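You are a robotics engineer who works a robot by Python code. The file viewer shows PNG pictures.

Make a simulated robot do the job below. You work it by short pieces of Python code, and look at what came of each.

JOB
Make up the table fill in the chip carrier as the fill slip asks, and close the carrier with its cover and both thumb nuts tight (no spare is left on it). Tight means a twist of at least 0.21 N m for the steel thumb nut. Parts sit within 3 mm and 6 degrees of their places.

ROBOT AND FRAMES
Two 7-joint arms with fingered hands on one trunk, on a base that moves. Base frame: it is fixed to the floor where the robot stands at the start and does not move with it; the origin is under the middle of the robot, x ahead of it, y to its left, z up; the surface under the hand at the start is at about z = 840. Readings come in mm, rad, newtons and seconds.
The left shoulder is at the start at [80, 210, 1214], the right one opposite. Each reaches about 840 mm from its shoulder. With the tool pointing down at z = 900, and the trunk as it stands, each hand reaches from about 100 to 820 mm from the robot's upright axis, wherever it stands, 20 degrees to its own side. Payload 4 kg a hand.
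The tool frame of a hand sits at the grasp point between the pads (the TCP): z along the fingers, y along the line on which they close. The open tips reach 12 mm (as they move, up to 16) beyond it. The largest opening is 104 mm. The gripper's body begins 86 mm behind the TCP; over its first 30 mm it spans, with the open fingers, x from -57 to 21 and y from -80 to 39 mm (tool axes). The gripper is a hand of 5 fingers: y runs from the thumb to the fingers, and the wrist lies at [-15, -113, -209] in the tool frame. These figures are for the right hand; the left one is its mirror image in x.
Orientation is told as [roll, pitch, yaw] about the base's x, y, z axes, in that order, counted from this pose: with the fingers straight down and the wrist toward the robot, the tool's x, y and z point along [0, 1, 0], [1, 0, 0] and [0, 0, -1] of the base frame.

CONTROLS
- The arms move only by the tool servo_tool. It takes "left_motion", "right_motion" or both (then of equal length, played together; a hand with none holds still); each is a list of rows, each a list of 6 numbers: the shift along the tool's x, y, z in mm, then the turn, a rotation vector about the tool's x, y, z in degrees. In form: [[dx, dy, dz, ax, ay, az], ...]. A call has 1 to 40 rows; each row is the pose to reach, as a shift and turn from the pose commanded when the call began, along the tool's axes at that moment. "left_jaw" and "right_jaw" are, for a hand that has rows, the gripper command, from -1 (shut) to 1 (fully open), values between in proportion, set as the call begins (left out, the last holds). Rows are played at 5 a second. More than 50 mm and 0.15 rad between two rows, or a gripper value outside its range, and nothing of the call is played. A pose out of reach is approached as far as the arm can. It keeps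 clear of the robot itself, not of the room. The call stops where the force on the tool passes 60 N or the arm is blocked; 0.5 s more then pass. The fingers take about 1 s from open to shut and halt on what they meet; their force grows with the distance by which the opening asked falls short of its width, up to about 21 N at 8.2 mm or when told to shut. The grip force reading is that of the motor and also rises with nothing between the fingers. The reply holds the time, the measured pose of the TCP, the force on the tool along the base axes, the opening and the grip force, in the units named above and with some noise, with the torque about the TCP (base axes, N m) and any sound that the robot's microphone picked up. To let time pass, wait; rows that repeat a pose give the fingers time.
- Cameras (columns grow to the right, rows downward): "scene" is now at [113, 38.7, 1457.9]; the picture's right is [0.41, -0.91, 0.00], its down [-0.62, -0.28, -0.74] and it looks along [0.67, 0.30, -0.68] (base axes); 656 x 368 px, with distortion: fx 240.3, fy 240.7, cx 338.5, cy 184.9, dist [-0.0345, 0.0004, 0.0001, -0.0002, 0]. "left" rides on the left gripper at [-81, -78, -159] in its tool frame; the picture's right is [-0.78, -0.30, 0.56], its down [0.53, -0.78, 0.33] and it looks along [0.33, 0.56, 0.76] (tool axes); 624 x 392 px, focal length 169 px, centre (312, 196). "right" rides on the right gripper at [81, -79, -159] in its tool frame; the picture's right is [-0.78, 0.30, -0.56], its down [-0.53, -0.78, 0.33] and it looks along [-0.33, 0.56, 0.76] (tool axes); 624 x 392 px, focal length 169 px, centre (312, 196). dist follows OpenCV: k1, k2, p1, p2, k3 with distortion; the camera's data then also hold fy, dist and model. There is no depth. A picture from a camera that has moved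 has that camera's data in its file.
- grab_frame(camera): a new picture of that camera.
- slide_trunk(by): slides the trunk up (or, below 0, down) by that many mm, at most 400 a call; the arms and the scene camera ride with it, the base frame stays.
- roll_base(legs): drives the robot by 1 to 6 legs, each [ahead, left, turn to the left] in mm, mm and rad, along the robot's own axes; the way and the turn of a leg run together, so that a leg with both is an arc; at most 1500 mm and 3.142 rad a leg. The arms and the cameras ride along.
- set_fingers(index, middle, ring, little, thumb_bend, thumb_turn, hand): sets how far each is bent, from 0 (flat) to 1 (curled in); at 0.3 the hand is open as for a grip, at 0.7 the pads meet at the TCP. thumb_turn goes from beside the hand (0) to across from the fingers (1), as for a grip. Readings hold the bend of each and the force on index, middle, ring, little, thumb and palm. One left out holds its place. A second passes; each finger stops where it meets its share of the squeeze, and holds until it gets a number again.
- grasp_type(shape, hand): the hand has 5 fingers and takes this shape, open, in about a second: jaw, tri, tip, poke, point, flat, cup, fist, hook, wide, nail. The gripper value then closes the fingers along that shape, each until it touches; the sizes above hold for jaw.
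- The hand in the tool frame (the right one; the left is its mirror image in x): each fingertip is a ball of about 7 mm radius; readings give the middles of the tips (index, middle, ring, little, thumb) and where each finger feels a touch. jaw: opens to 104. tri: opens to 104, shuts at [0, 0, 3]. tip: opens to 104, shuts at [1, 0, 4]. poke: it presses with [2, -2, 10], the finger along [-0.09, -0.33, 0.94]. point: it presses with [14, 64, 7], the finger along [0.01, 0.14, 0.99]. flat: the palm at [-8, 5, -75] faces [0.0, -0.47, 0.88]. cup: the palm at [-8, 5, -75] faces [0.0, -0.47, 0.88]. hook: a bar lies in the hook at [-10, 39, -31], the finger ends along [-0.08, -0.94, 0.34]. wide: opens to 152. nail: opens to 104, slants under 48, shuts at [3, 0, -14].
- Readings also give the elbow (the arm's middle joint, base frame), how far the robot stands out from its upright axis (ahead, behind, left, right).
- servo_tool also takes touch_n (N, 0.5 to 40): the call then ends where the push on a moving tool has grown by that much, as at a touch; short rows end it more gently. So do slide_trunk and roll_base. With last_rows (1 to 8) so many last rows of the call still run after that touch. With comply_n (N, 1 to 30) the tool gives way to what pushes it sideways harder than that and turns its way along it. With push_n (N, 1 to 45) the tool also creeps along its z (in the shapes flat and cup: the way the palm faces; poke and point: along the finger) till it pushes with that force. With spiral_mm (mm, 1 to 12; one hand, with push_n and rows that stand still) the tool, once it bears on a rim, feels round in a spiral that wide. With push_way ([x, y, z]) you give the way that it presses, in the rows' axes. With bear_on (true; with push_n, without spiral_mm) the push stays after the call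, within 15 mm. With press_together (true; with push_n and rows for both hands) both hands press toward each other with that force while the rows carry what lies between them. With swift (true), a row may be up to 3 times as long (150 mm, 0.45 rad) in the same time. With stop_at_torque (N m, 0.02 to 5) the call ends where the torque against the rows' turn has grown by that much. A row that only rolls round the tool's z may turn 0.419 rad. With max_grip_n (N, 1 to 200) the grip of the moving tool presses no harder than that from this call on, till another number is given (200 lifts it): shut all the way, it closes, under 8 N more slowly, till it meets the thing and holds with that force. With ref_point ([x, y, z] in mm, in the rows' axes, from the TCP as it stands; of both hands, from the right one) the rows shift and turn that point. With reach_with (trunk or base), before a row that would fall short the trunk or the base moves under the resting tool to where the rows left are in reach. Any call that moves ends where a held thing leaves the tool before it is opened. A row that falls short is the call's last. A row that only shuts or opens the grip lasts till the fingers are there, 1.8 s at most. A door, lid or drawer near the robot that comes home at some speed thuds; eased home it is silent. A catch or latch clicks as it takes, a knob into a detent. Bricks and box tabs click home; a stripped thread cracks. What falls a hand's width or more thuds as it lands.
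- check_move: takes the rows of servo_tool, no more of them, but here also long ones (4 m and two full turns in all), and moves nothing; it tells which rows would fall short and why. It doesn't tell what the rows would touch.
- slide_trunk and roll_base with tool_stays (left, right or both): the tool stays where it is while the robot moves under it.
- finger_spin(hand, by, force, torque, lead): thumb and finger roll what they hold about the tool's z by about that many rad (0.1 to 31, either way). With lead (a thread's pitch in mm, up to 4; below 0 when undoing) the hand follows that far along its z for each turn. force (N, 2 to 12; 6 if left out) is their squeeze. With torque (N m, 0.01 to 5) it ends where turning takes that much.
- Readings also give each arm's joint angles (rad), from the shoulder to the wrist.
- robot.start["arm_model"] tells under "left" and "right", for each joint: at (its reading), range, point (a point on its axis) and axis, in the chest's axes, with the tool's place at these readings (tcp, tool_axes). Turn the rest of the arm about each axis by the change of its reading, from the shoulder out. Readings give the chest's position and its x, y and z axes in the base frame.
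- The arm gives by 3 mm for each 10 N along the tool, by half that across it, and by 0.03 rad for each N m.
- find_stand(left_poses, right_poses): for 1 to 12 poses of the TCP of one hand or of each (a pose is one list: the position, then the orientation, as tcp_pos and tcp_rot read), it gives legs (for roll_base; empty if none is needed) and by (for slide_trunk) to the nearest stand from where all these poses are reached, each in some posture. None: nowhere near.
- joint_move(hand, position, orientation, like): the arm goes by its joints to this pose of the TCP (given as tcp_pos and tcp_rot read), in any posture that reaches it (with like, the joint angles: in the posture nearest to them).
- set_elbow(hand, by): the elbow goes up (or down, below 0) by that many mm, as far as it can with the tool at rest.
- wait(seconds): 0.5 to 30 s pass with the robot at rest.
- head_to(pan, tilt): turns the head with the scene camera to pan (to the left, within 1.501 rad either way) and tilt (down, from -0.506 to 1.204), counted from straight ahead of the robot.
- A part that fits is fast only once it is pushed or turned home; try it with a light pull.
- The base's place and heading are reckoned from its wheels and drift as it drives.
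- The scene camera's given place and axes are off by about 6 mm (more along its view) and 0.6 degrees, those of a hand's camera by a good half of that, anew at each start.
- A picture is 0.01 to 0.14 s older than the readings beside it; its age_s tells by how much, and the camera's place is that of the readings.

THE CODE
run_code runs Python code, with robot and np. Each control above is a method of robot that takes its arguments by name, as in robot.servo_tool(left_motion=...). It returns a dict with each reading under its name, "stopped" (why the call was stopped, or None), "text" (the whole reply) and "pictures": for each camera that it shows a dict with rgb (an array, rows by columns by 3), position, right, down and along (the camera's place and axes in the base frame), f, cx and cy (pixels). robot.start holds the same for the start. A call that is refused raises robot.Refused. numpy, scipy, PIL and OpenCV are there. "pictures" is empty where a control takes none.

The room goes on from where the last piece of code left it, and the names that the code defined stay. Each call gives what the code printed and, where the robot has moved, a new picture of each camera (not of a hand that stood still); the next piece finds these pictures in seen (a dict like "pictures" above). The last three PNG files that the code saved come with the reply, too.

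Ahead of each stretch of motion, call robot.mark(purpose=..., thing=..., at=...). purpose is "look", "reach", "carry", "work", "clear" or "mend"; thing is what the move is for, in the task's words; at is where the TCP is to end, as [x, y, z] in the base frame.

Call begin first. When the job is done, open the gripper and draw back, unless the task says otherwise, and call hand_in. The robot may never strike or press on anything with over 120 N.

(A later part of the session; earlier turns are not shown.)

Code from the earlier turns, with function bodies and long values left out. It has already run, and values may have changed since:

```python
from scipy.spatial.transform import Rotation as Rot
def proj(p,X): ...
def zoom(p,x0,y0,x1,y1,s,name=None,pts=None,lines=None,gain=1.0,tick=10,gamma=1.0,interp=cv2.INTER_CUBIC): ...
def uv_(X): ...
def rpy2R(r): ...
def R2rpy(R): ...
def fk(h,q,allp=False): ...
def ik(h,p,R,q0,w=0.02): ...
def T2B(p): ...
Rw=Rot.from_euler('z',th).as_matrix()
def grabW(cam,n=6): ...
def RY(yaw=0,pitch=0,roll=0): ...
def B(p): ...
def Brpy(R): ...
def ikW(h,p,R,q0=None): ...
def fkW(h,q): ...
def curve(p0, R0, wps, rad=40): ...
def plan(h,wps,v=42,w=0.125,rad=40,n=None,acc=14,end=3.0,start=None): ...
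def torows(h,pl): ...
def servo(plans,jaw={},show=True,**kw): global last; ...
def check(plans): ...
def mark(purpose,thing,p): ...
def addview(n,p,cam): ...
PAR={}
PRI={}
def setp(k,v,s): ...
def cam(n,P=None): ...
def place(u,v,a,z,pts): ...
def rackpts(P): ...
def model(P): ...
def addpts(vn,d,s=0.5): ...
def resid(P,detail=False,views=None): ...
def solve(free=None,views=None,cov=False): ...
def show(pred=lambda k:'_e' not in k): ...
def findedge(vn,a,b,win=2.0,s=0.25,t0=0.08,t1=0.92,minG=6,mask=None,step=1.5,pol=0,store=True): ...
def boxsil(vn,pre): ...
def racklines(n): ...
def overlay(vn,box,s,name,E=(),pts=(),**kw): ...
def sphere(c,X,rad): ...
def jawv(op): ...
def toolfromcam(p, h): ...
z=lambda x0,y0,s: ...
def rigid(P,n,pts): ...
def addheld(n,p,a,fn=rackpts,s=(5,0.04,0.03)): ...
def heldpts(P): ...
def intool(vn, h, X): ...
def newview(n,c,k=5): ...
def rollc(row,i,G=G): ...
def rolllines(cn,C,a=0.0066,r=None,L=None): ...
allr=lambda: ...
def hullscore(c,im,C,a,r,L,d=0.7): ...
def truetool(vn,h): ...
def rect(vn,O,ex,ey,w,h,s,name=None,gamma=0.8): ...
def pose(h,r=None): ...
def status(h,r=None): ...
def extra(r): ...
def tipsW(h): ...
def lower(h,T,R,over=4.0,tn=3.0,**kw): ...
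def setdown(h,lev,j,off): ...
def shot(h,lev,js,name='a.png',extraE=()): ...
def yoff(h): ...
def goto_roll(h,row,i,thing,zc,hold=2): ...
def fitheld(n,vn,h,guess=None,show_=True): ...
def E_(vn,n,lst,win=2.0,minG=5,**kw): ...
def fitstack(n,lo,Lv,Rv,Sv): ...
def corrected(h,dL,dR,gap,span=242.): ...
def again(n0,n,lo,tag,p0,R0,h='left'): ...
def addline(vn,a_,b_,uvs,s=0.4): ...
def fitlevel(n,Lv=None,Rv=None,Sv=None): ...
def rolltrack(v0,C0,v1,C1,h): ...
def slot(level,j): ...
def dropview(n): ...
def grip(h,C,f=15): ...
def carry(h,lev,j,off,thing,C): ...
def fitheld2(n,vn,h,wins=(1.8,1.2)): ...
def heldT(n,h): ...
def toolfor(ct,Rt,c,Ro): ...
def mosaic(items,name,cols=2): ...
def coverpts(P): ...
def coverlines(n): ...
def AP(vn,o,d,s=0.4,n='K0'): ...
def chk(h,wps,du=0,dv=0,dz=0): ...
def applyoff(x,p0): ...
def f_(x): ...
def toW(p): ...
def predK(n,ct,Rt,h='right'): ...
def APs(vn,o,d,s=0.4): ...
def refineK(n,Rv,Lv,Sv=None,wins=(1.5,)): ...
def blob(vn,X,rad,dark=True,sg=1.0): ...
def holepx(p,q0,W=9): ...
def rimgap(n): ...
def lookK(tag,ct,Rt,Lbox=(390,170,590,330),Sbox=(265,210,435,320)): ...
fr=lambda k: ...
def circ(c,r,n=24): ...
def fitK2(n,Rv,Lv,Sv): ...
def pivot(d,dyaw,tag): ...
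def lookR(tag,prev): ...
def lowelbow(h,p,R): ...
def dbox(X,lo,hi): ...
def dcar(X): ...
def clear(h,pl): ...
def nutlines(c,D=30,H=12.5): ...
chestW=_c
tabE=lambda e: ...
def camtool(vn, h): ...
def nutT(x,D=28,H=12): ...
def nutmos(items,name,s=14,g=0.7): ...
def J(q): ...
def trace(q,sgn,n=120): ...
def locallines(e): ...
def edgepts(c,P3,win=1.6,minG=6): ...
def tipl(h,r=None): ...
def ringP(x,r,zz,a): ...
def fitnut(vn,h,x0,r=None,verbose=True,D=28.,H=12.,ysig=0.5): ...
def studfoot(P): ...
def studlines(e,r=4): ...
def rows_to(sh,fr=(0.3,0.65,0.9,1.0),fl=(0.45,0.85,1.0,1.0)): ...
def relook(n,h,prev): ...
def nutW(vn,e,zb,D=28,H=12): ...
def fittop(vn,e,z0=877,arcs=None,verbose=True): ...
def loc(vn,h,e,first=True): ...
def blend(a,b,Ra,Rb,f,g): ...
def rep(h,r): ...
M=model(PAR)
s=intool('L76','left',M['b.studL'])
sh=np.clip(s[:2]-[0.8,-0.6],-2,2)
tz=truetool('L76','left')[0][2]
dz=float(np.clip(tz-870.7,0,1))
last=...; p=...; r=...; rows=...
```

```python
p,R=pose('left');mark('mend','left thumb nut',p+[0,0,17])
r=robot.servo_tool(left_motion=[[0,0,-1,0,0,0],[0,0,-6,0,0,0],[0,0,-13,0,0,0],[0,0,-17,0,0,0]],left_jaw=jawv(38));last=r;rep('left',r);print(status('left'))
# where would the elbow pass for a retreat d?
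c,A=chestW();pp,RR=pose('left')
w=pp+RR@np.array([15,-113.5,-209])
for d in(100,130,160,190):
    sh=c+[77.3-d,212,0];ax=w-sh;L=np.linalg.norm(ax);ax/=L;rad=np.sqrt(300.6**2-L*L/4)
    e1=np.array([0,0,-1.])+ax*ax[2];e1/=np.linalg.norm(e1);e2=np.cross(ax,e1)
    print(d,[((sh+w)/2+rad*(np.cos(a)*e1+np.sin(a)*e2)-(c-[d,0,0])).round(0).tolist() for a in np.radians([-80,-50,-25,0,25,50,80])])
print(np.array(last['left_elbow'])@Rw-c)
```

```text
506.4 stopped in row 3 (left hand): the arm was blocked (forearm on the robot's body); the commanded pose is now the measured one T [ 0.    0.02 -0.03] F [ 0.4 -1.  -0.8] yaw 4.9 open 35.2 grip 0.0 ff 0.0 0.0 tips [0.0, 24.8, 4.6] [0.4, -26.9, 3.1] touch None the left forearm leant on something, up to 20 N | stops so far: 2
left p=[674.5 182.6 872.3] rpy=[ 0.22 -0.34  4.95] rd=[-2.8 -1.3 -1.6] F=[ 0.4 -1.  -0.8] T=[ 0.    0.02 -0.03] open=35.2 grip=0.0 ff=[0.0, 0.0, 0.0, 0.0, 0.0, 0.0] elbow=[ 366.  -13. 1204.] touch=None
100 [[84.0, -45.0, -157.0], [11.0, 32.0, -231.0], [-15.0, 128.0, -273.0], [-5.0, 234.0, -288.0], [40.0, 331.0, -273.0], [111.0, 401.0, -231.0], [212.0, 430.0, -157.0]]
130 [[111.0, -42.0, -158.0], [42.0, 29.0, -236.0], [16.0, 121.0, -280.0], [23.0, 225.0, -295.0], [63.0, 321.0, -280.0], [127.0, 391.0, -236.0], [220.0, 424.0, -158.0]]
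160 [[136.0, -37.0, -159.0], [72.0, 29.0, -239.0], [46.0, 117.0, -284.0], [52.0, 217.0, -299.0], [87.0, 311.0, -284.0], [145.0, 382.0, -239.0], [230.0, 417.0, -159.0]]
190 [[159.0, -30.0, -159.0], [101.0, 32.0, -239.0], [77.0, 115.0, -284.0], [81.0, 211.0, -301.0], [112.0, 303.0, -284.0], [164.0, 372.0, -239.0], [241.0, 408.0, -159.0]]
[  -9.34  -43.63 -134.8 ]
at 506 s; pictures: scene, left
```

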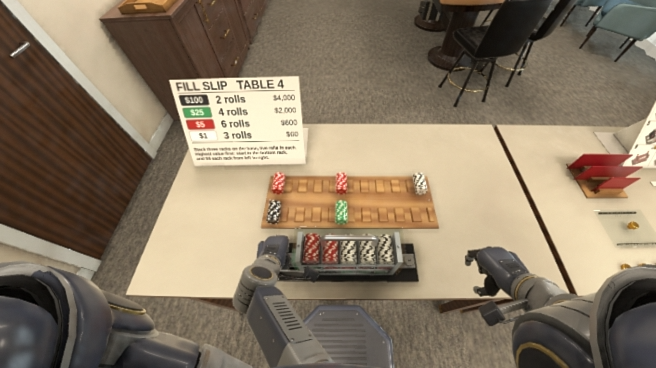

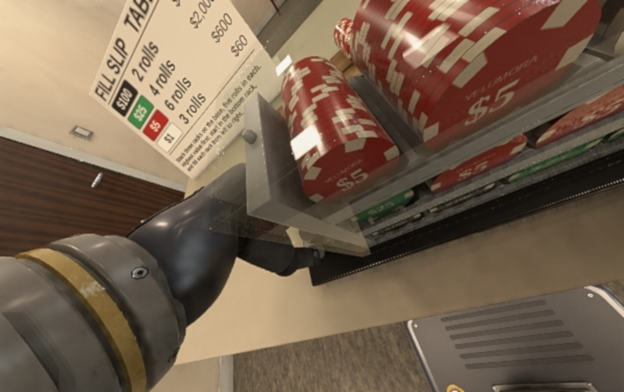

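```python
print(last['text'])
q=np.array(last['left_joint angles'])
def elb(q): return fk('left',q,True)[2][3]
Jm=J(q);Je=np.array([(elb(q+1e-5*np.eye(7)[i])-elb(q))/1e-5 for i in range(7)]).T
for n,d in(('tool +u (base back)',[10,0,0,0,0,0]),('tool +v (base right)',[0,10,0,0,0,0]),('tool down (trunk up)',[0,0,-10,0,0,0]),('tool up',[0,0,10,0,0,0]),('ccw 8',[0,0,0,0,0,200*0.14])):
    print(n,(Je@np.linalg.pinv(Jm)@np.array(d,float)).round(1))
print(elb(q))
```

```text
clock: 506.4
left_tcp_pos: [609.4, 335.8, 870.7]
left_tcp_rot: [0.007, -0.006, 0.325]
left_wrist_force: [0.6, -0.9, -0.8]
left_ft_torque: [0.0, 0.02, -0.03]
left_opening: 35.2
left_grip_force: 0.0
left_shape: tip
left_bend: [0.55, 0.96, 0.99, 0.99, 0.56, 1.0]
left_finger forces: [0.0, 0.0, 0.0, 0.0, 0.0, 0.0]
left_fingertips: [[0.0, 24.8, 4.6], [8.1, -4.2, -51.9], [24.5, -6.0, -61.1], [36.3, -8.3, -66.2], [0.4, -26.9, 3.1]]
left_joint angles: [1.274, -1.051, -0.499, 2.026, 0.176, -0.665, -1.134]
left_elbow: [358.9, 74.2, 1203.7]
right_tcp_pos: [653.6, -126.2, 985.8]
right_tcp_rot: [-0.003, 0.003, 0.325]
right_wrist_force: [-0.3, 0.5, 0.7]
right_ft_torque: [0.0, 0.01, 0.0]
right_opening: 43.7
right_grip_force: 0.0
right_shape: tip
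right_bend: [0.52, 0.93, 0.95, 0.97, 0.53, 1.0]
right_finger forces: [0.0, 0.1, 0.0, 0.0, 0.0, 0.0]
right_fingertips: [[-0.1, 28.9, 3.8], [-8.9, -4.2, -48.1], [-25.2, -7.0, -54.8], [-36.7, -8.4, -62.2], [0.4, -29.5, 3.2]]
right_joint angles: [-0.194, -0.953, 0.808, 2.36, 0.918, -1.002, -0.501]
right_elbow: [251.6, -159.6, 1173.6]
left joints allow a turn about the tool's z of: [0.0, -0.175]
the left forearm leant on something, up to 20 N
trunk travel left (down, up): [-713.0, 127.0]
robot x, y, heading: [359.4, 120.3, 0.247]
stands out: [348.0, 270.0, 294.0, 383.0]
chest position: [357.6, 118.8, 1338.5]
chest axes: [[0.9696, 0.2447, -0.0002], [-0.2447, 0.9696, 0.0009], [0.0004, -0.0008, 1.0]]
head pan, tilt: [0.0, 0.998]
stops so far: 2
stopped in row 3 (left hand): the arm was blocked (forearm on the robot's body); the commanded pose is now the measured one
tool +u (base back) [10.2 -2.  -2.9]
tool +v (base right) [ 1.5  3.6 -7.8]
tool down (trunk up) [-0.8  3.4 -5.9]
tool up [ 0.8 -3.4  5.9]
ccw 8 [ 14.1 -16.5  22.1]
[ -10.26  -46.23 -133.79]
at 506 s; pictures: none, as the robot has not moved
```

```python
p,R=pose('left');mark('mend','left thumb nut',p)
r=robot.roll_base(legs=[[-140,0,0]],tool_stays='left');last=r
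rep('left',r);print(status('left'));print(status('right'));print(r['robot x, y, heading'],r['chest position'],r['left_joint angles'],r.get("left joints allow a turn about the tool's z of"))
print(elb(np.array(r['left_joint angles'])))
```

```text
510.0 None T [-0.03  0.01 -0.03] F [-0.2  0.1  0.2] yaw 4.9 open 36.5 grip 0.1 ff 0.0 0.1 tips [-0.7, 25.9, 3.9] [0.4, -26.9, 3.1] touch None stops so far: 2
left p=[673.2 181.6 871.5] rpy=[ 0.35 -0.21  4.79] rd=[-3.2 -2.5 -1.5] F=[-0.2  0.1  0.2] T=[-0.03  0.01 -0.03] open=36.5 grip=0.1 ff=[0.0, 0.0, 0.0, 0.0, 0.1, 0.0] elbow=[ 354.  -15. 1188.] touch=None
right p=[ 467.4 -279.9  986.3] rpy=[-0.29  0.23  4.71] rd=[-3.8 -0.1 -1.5] F=[0.5 0.2 0. ] T=[-0.04  0.01  0.  ] open=43.7 grip=0.0 ff=[0.0, 0.0, 0.0, 0.0, 0.0, 0.0] elbow=[  66. -215. 1174.] touch=None
[214.2, 82.9, 0.245] [221.1, 83.9, 1338.1] [1.806, -1.009, -0.953, 1.728, -0.253, -0.705, -1.031] None
[ 122.36  -48.39 -149.75]
at 510 s; pictures: scene, right
```

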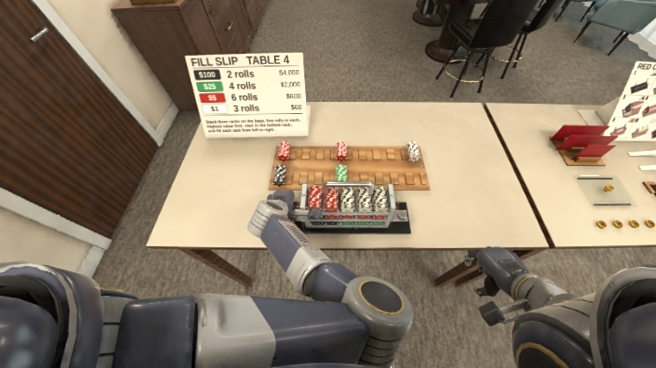

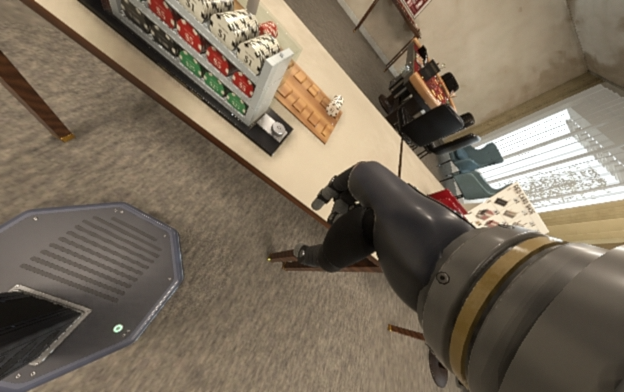

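```python
def relook2(n,h,prev,sig=1.5):
    vn=('L' if h=='left' else 'R')+str(n);e=vn[0];newview(vn,h,8)
    for i in range(6):
        PRI[f'{vn}_e{i}']=(PAR[f'{prev}_e{i}'],sig if i<3 else 0.001);PAR[f'{vn}_e{i}']=PAR[f'{prev}_e{i}']
    loc(vn,h,e,first=True);M=model(PAR)
    s=intool(vn,h,M['b.stud'+e]);print(h,'stud top in tool',s.round(2));return s
s=relook2(77,'left','L76')
print(robot.check_move(left_motion=[[0,0,0,0,0,5*i] for i in range(1,6)])['text'][:100])
mosaic([('L76',(270,190,370,300),6,dict(gain=1.4,lines=locallines('L')[:6]+studlines('L')[1:])),('L77',(270,190,370,300),6,dict(gain=1.4,lines=locallines('L')[:6]+studlines('L')[1:]))],'/tmp/m.png',2)
```

```text
('b.FLt', 'b.NLt') [-0.26  0.07  9.  ]
   ('b.NLt', 'b.FLt') [-1.44  0.05  2.  ]
   ('b.NLb', 'b.NRb') [-0.06  0.54 59.  ]
L77 true tool [671.48 182.17 871.62] [ 0.27 -0.17  5.08]
left stud top in tool [ 0.38  0.33 -2.15]
every row is in reach
left fingertips at the last pose, as now bent (base frame): [[634.0, 331.0, 86
at 510 s; pictures: scene, m.png
```

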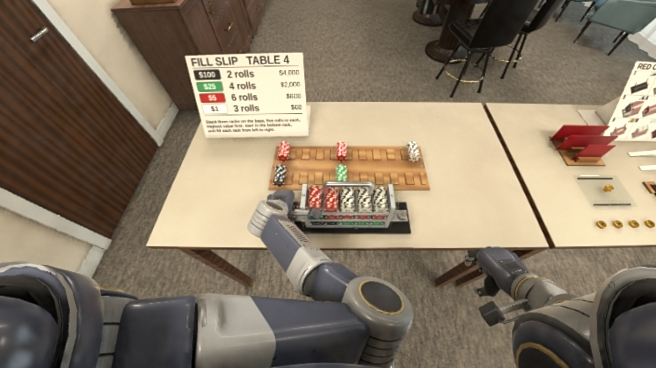

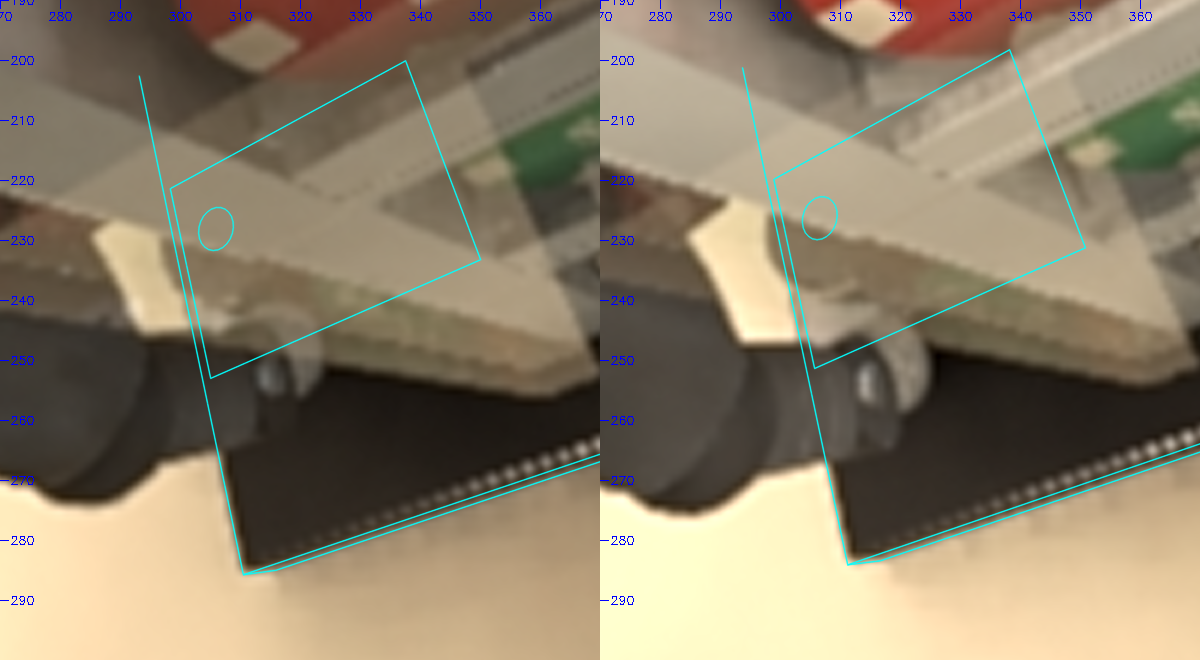

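```python
p,R=pose('left');mark('work','left thumb nut',p)
r=robot.servo_tool(left_motion=[[0,1.0,0,0,0,0]]*4,left_jaw=-1,max_grip_n=15);last=r;rep('left',r)
tc=r.get('left_touch')
if not r['stopped'] and r['left_opening']>18 and tc and tc[0] and tc[4]:
    rows=[[0,0,0,0,0,a] for a in(3,6,9,12,14.5,17,19,21,22.5,24)]
    r=robot.servo_tool(left_motion=rows,ref_point=[0.5,-0.4,0],stop_at_torque=0.27);last=r;rep('left',r);print(status('left'))
    print(elb(np.array(r['left_joint angles'])))
```

```text
511.2 None T [ 0.01 -0.05 -0.04] F [1.9 0.6 0.2] yaw 4.9 open 23.9 grip 15.1 ff 15.0 13.4 tips [-0.1, 18.9, 4.5] [0.1, -20.2, 2.8] touch ([-0.2, 14.8, 3.6], [0.1, -15.4, 3.2]) stops so far: 2
515.7 None T [-0.02 -0.05  0.26] F [1.3 2.2 1.6] yaw -18.4 open 22.2 grip 15.4 ff 16.0 14.5 tips [-0.1, 18.9, 4.5] [-1.5, -19.2, 2.6] touch ([-1.3, 15.6, 3.8], [-0.1, -14.3, 3.3]) stops so far: 2
left p=[674.6 180.9 871. ] rpy=[  0.4   -0.39 -18.36] rd=[-2.5 -1.6  0. ] F=[1.3 2.2 1.6] T=[-0.02 -0.05  0.26] open=22.2 grip=15.4 ff=[16.0, 0.1, 0.1, 0.0, 14.5, 0.0] elbow=[ 295.   92. 1074.] touch=[[-1.3, 15.6, 3.8], None, None, None, [-0.1, -14.3, 3.3]]
[  62.89   61.62 -261.59]
at 516 s; pictures: scene, left
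```

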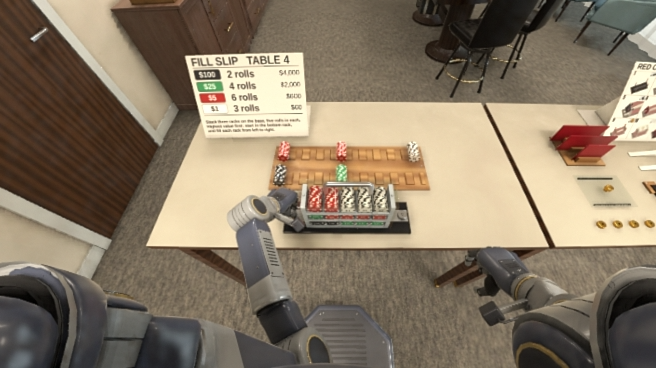

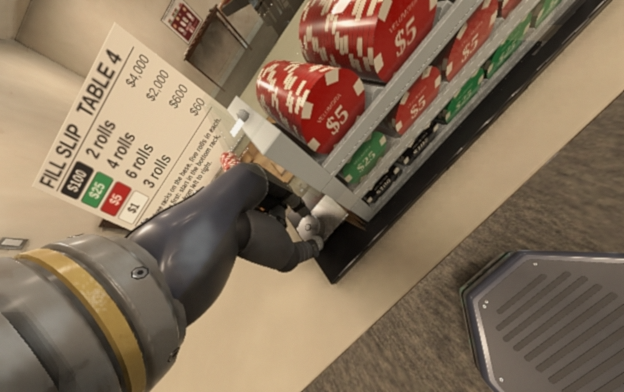

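```python
r=robot.servo_tool(left_motion=[[0,0,0,0,0,2.0]],ref_point=[0.3,0.2,0]);last=r;rep('left',r)
for k in range(2):
    r=robot.wait(seconds=0.5);last=r;rep('left',r)
print(elb(np.array(r['left_joint angles'])))
newview('L78','left',6)
mosaic([('L78',(270,180,370,290),9,None)],'/tmp/m.png',1)
```

```text
516.2 None T [ 0.01 -0.01  0.27] F [0.2 1.2 1.2] yaw -20.5 open 22.5 grip 15.3 ff 16.3 14.9 tips [-0.1, 18.9, 4.5] [-1.5, -19.2, 2.6] touch ([-1.4, 15.2, 3.1], [-0.3, -14.0, 2.3]) stops so far: 2
516.7 None T [-0.01 -0.05  0.26] F [ 1.8 -0.6  1.4] yaw -20.5 open 22.5 grip 15.3 ff 16.2 14.6 tips [-0.1, 18.9, 4.5] [-1.5, -19.2, 2.6] touch ([0.4, 14.8, 4.2], [-0.5, -15.1, 3.1]) stops so far: 2
517.2 None T [-0.02  0.    0.29] F [ 3.2 -1.1  1.9] yaw -20.5 open 22.6 grip 15.1 ff 16.7 14.2 tips [-0.1, 18.9, 4.5] [-1.7, -20.3, 2.4] touch ([0.7, 14.7, 3.8], [0.1, -15.1, 2.6]) stops so far: 2
[  63.58   68.66 -265.43]
at 517 s; pictures: scene, m.png
```

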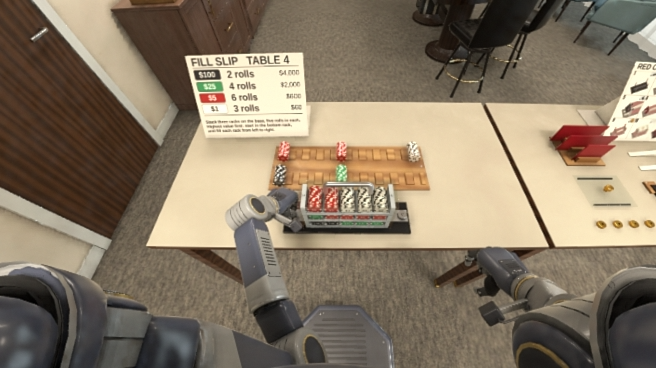

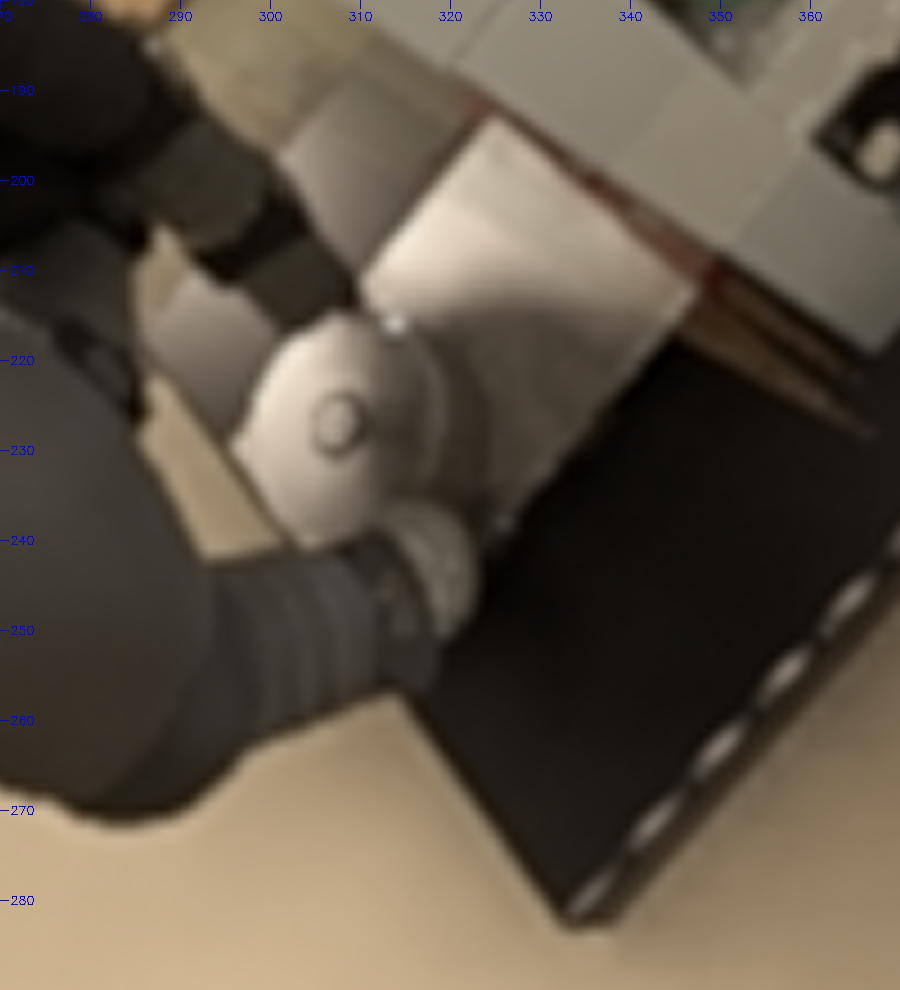

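```python
p,R=pose('left')
pg=np.array([645.,305,965]);Rg=RY(-20)
pl=[(p,R),(p+[0,0.5,1.5],R)]+plan('left',[(p+[0,4,24],RY(-19),12),(p+[-8,55,62],RY(-19),30),(pg,Rg)],start=(p+[0,0.5,1.5],R))
q=np.array(last['left_joint angles']);T0_,A0_=fk('left',q);c,A=chestW();out=[]
for pp,RR in pl:
    Tt=T0_+A.T@(pp-p);At=A.T@RR@R.T@A@A0_
    for _ in range(8):
        T_,A_=fk('left',q);q=q+np.linalg.pinv(J(q))@np.r_[Tt-T_,Rot.from_matrix(At@A_.T).as_rotvec()*200]*0.7
    out.append(elb(q).round(0).tolist())
print(out);cc=clear('left',pl);print(cc[:,4:6].round(0).tolist());print(check({'left':pl})[:40])
```

```text
[[64.0, 69.0, -265.0], [64.0, 69.0, -265.0], [66.0, 67.0, -265.0], [72.0, 71.0, -267.0], [82.0, 87.0, -275.0], [91.0, 109.0, -283.0], [97.0, 126.0, -288.0], [104.0, 134.0, -290.0], [108.0, 136.0, -290.0]]
[[0.0, 33.0], [0.0, 34.0], [1.0, 38.0], [15.0, 52.0], [46.0, 78.0], [77.0, 108.0], [101.0, 132.0], [116.0, 148.0], [123.0, 156.0]]
every row is in reach
left fingertips at
at 517 s; pictures: scene
```

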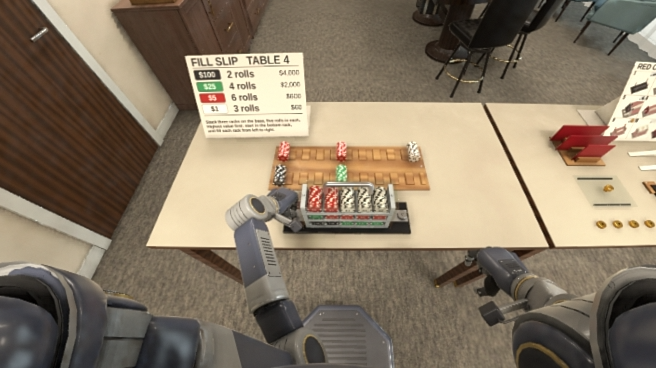

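```python
p,R=pose('left')
pg=np.array([645.,305,965]);Rg=RY(-16)
R1=RY(-18);R2=RY(-15.5)
pl=[(p,R1),(p+[0,0.5,1.5],R2)]+plan('left',[(p+[0,4,24],RY(-15),12),(p+[-8,55,62],RY(-15.5),30),(pg,Rg)],start=(p+[0,0.5,1.5],R2))
mark('clear','left thumb nut',pg)
r=servo({'left':pl},jaw={'left':jawv(40)});print(elb(np.array(r['left_joint angles'])))
newview('L79','left',8);newview('R79','right',8);newview('S79','scene',8)
mosaic([('S79',(260,125,440,245),7,None)],'/tmp/m.png',1)
for vn in('L79','R79'):
    c=cam(vn);M=model(PAR);print(vn,proj(c,M['b.stud'+vn[0]]))
def boxat(vn,hw=45,hh=40):
    q=proj(cam(vn),model(PAR)['sf'+vn[0]]);return (int(q[0]-hw),int(q[1]-hh),int(q[0]-hw)+2*hw,int(q[1]-hh)+2*hh)
mosaic([('L79',boxat('L79'),7,None),('R79',boxat('R79'),7,None),('R73',boxat('R73'),7,None)],'/tmp/m2.png',2)
```

```text
t 519.4 rows 9 stopped None stops so far: 2
  left p=[647.2 305.3 964.8] rpy=[ -0.31   0.16 -16.3 ] rd=[-2.9 -1.1 -1.3] F=[-0.8 -0.3 -0.6] T=[ 0.02 -0.   -0.01] open=42.1 grip=0.2 ff=[0.0, 0.1, 0.1, 0.1, 0.1, 0.0] elbow=[ 295.  244. 1039.] touch=None
[  59.77  213.07 -299.49]
L79 [388.34 169.01]
R79 [278.62 127.15]
at 519 s; pictures: scene, left, m.png, m2.png
```

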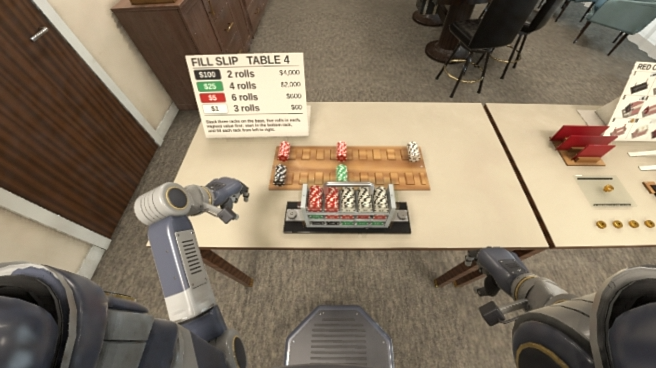

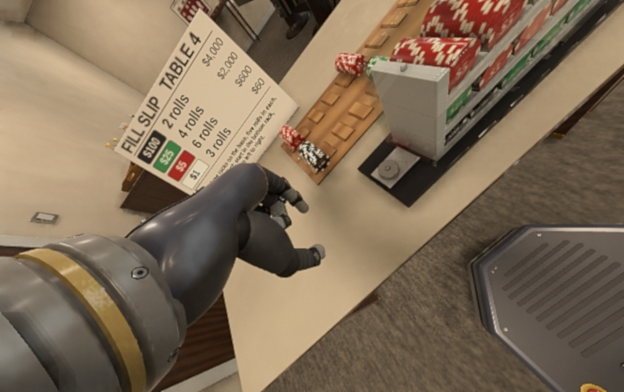

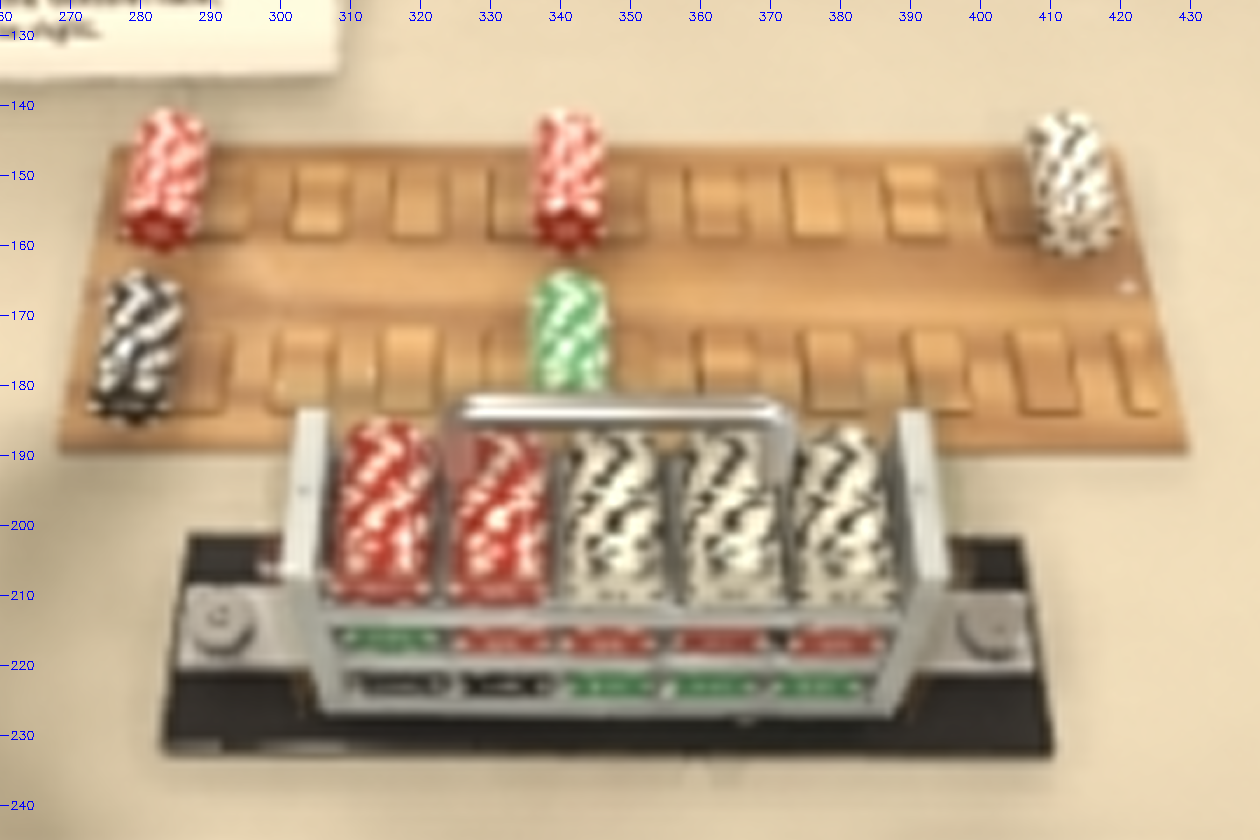

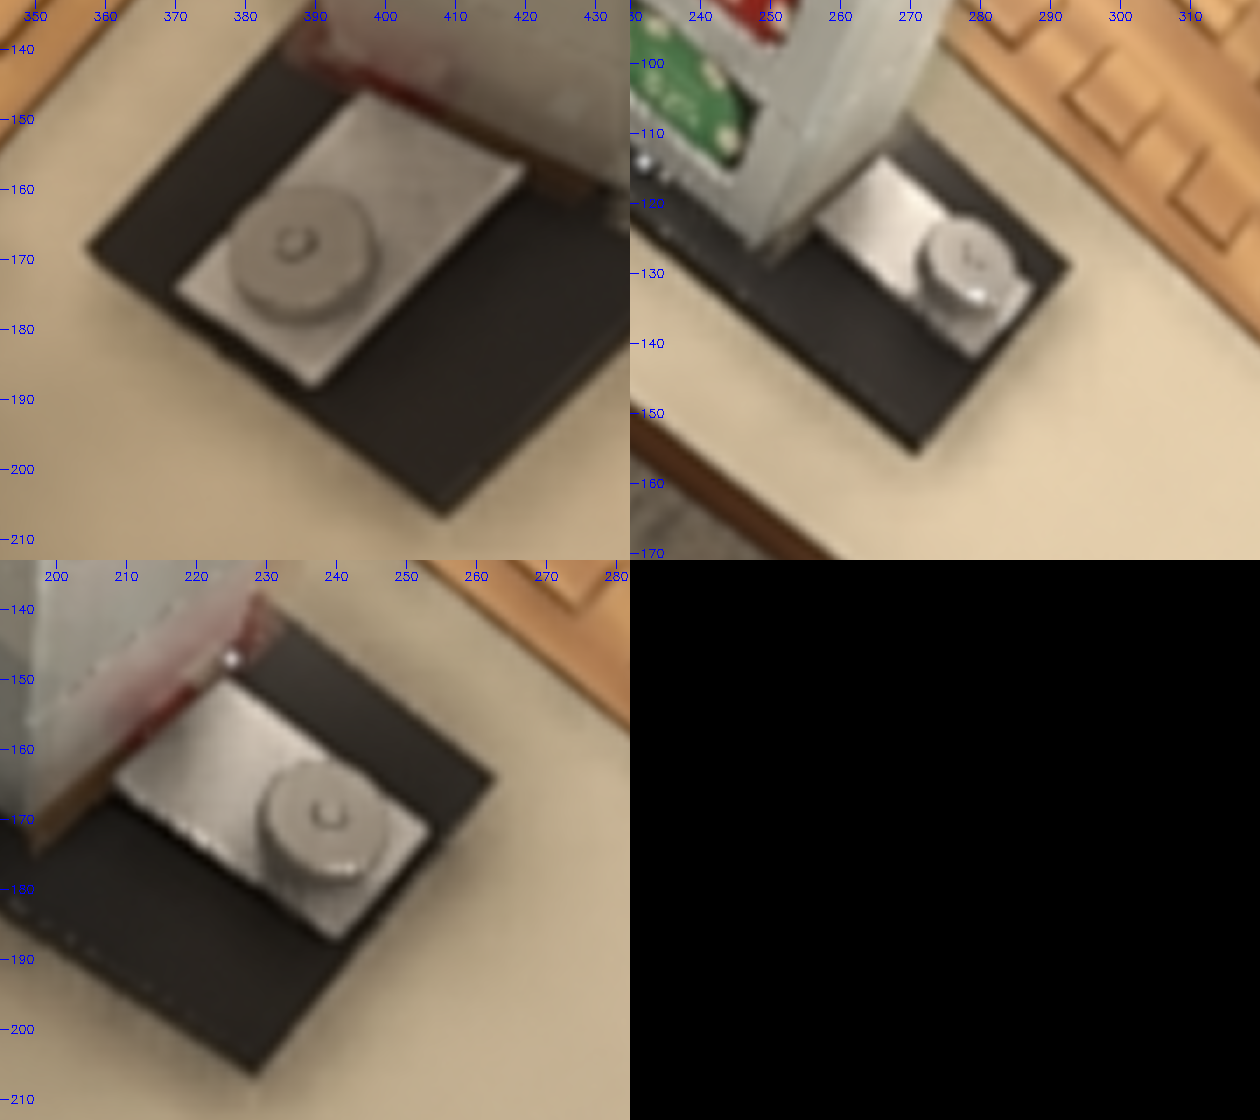

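Request:
hand_in()

```text
Handed in.
```

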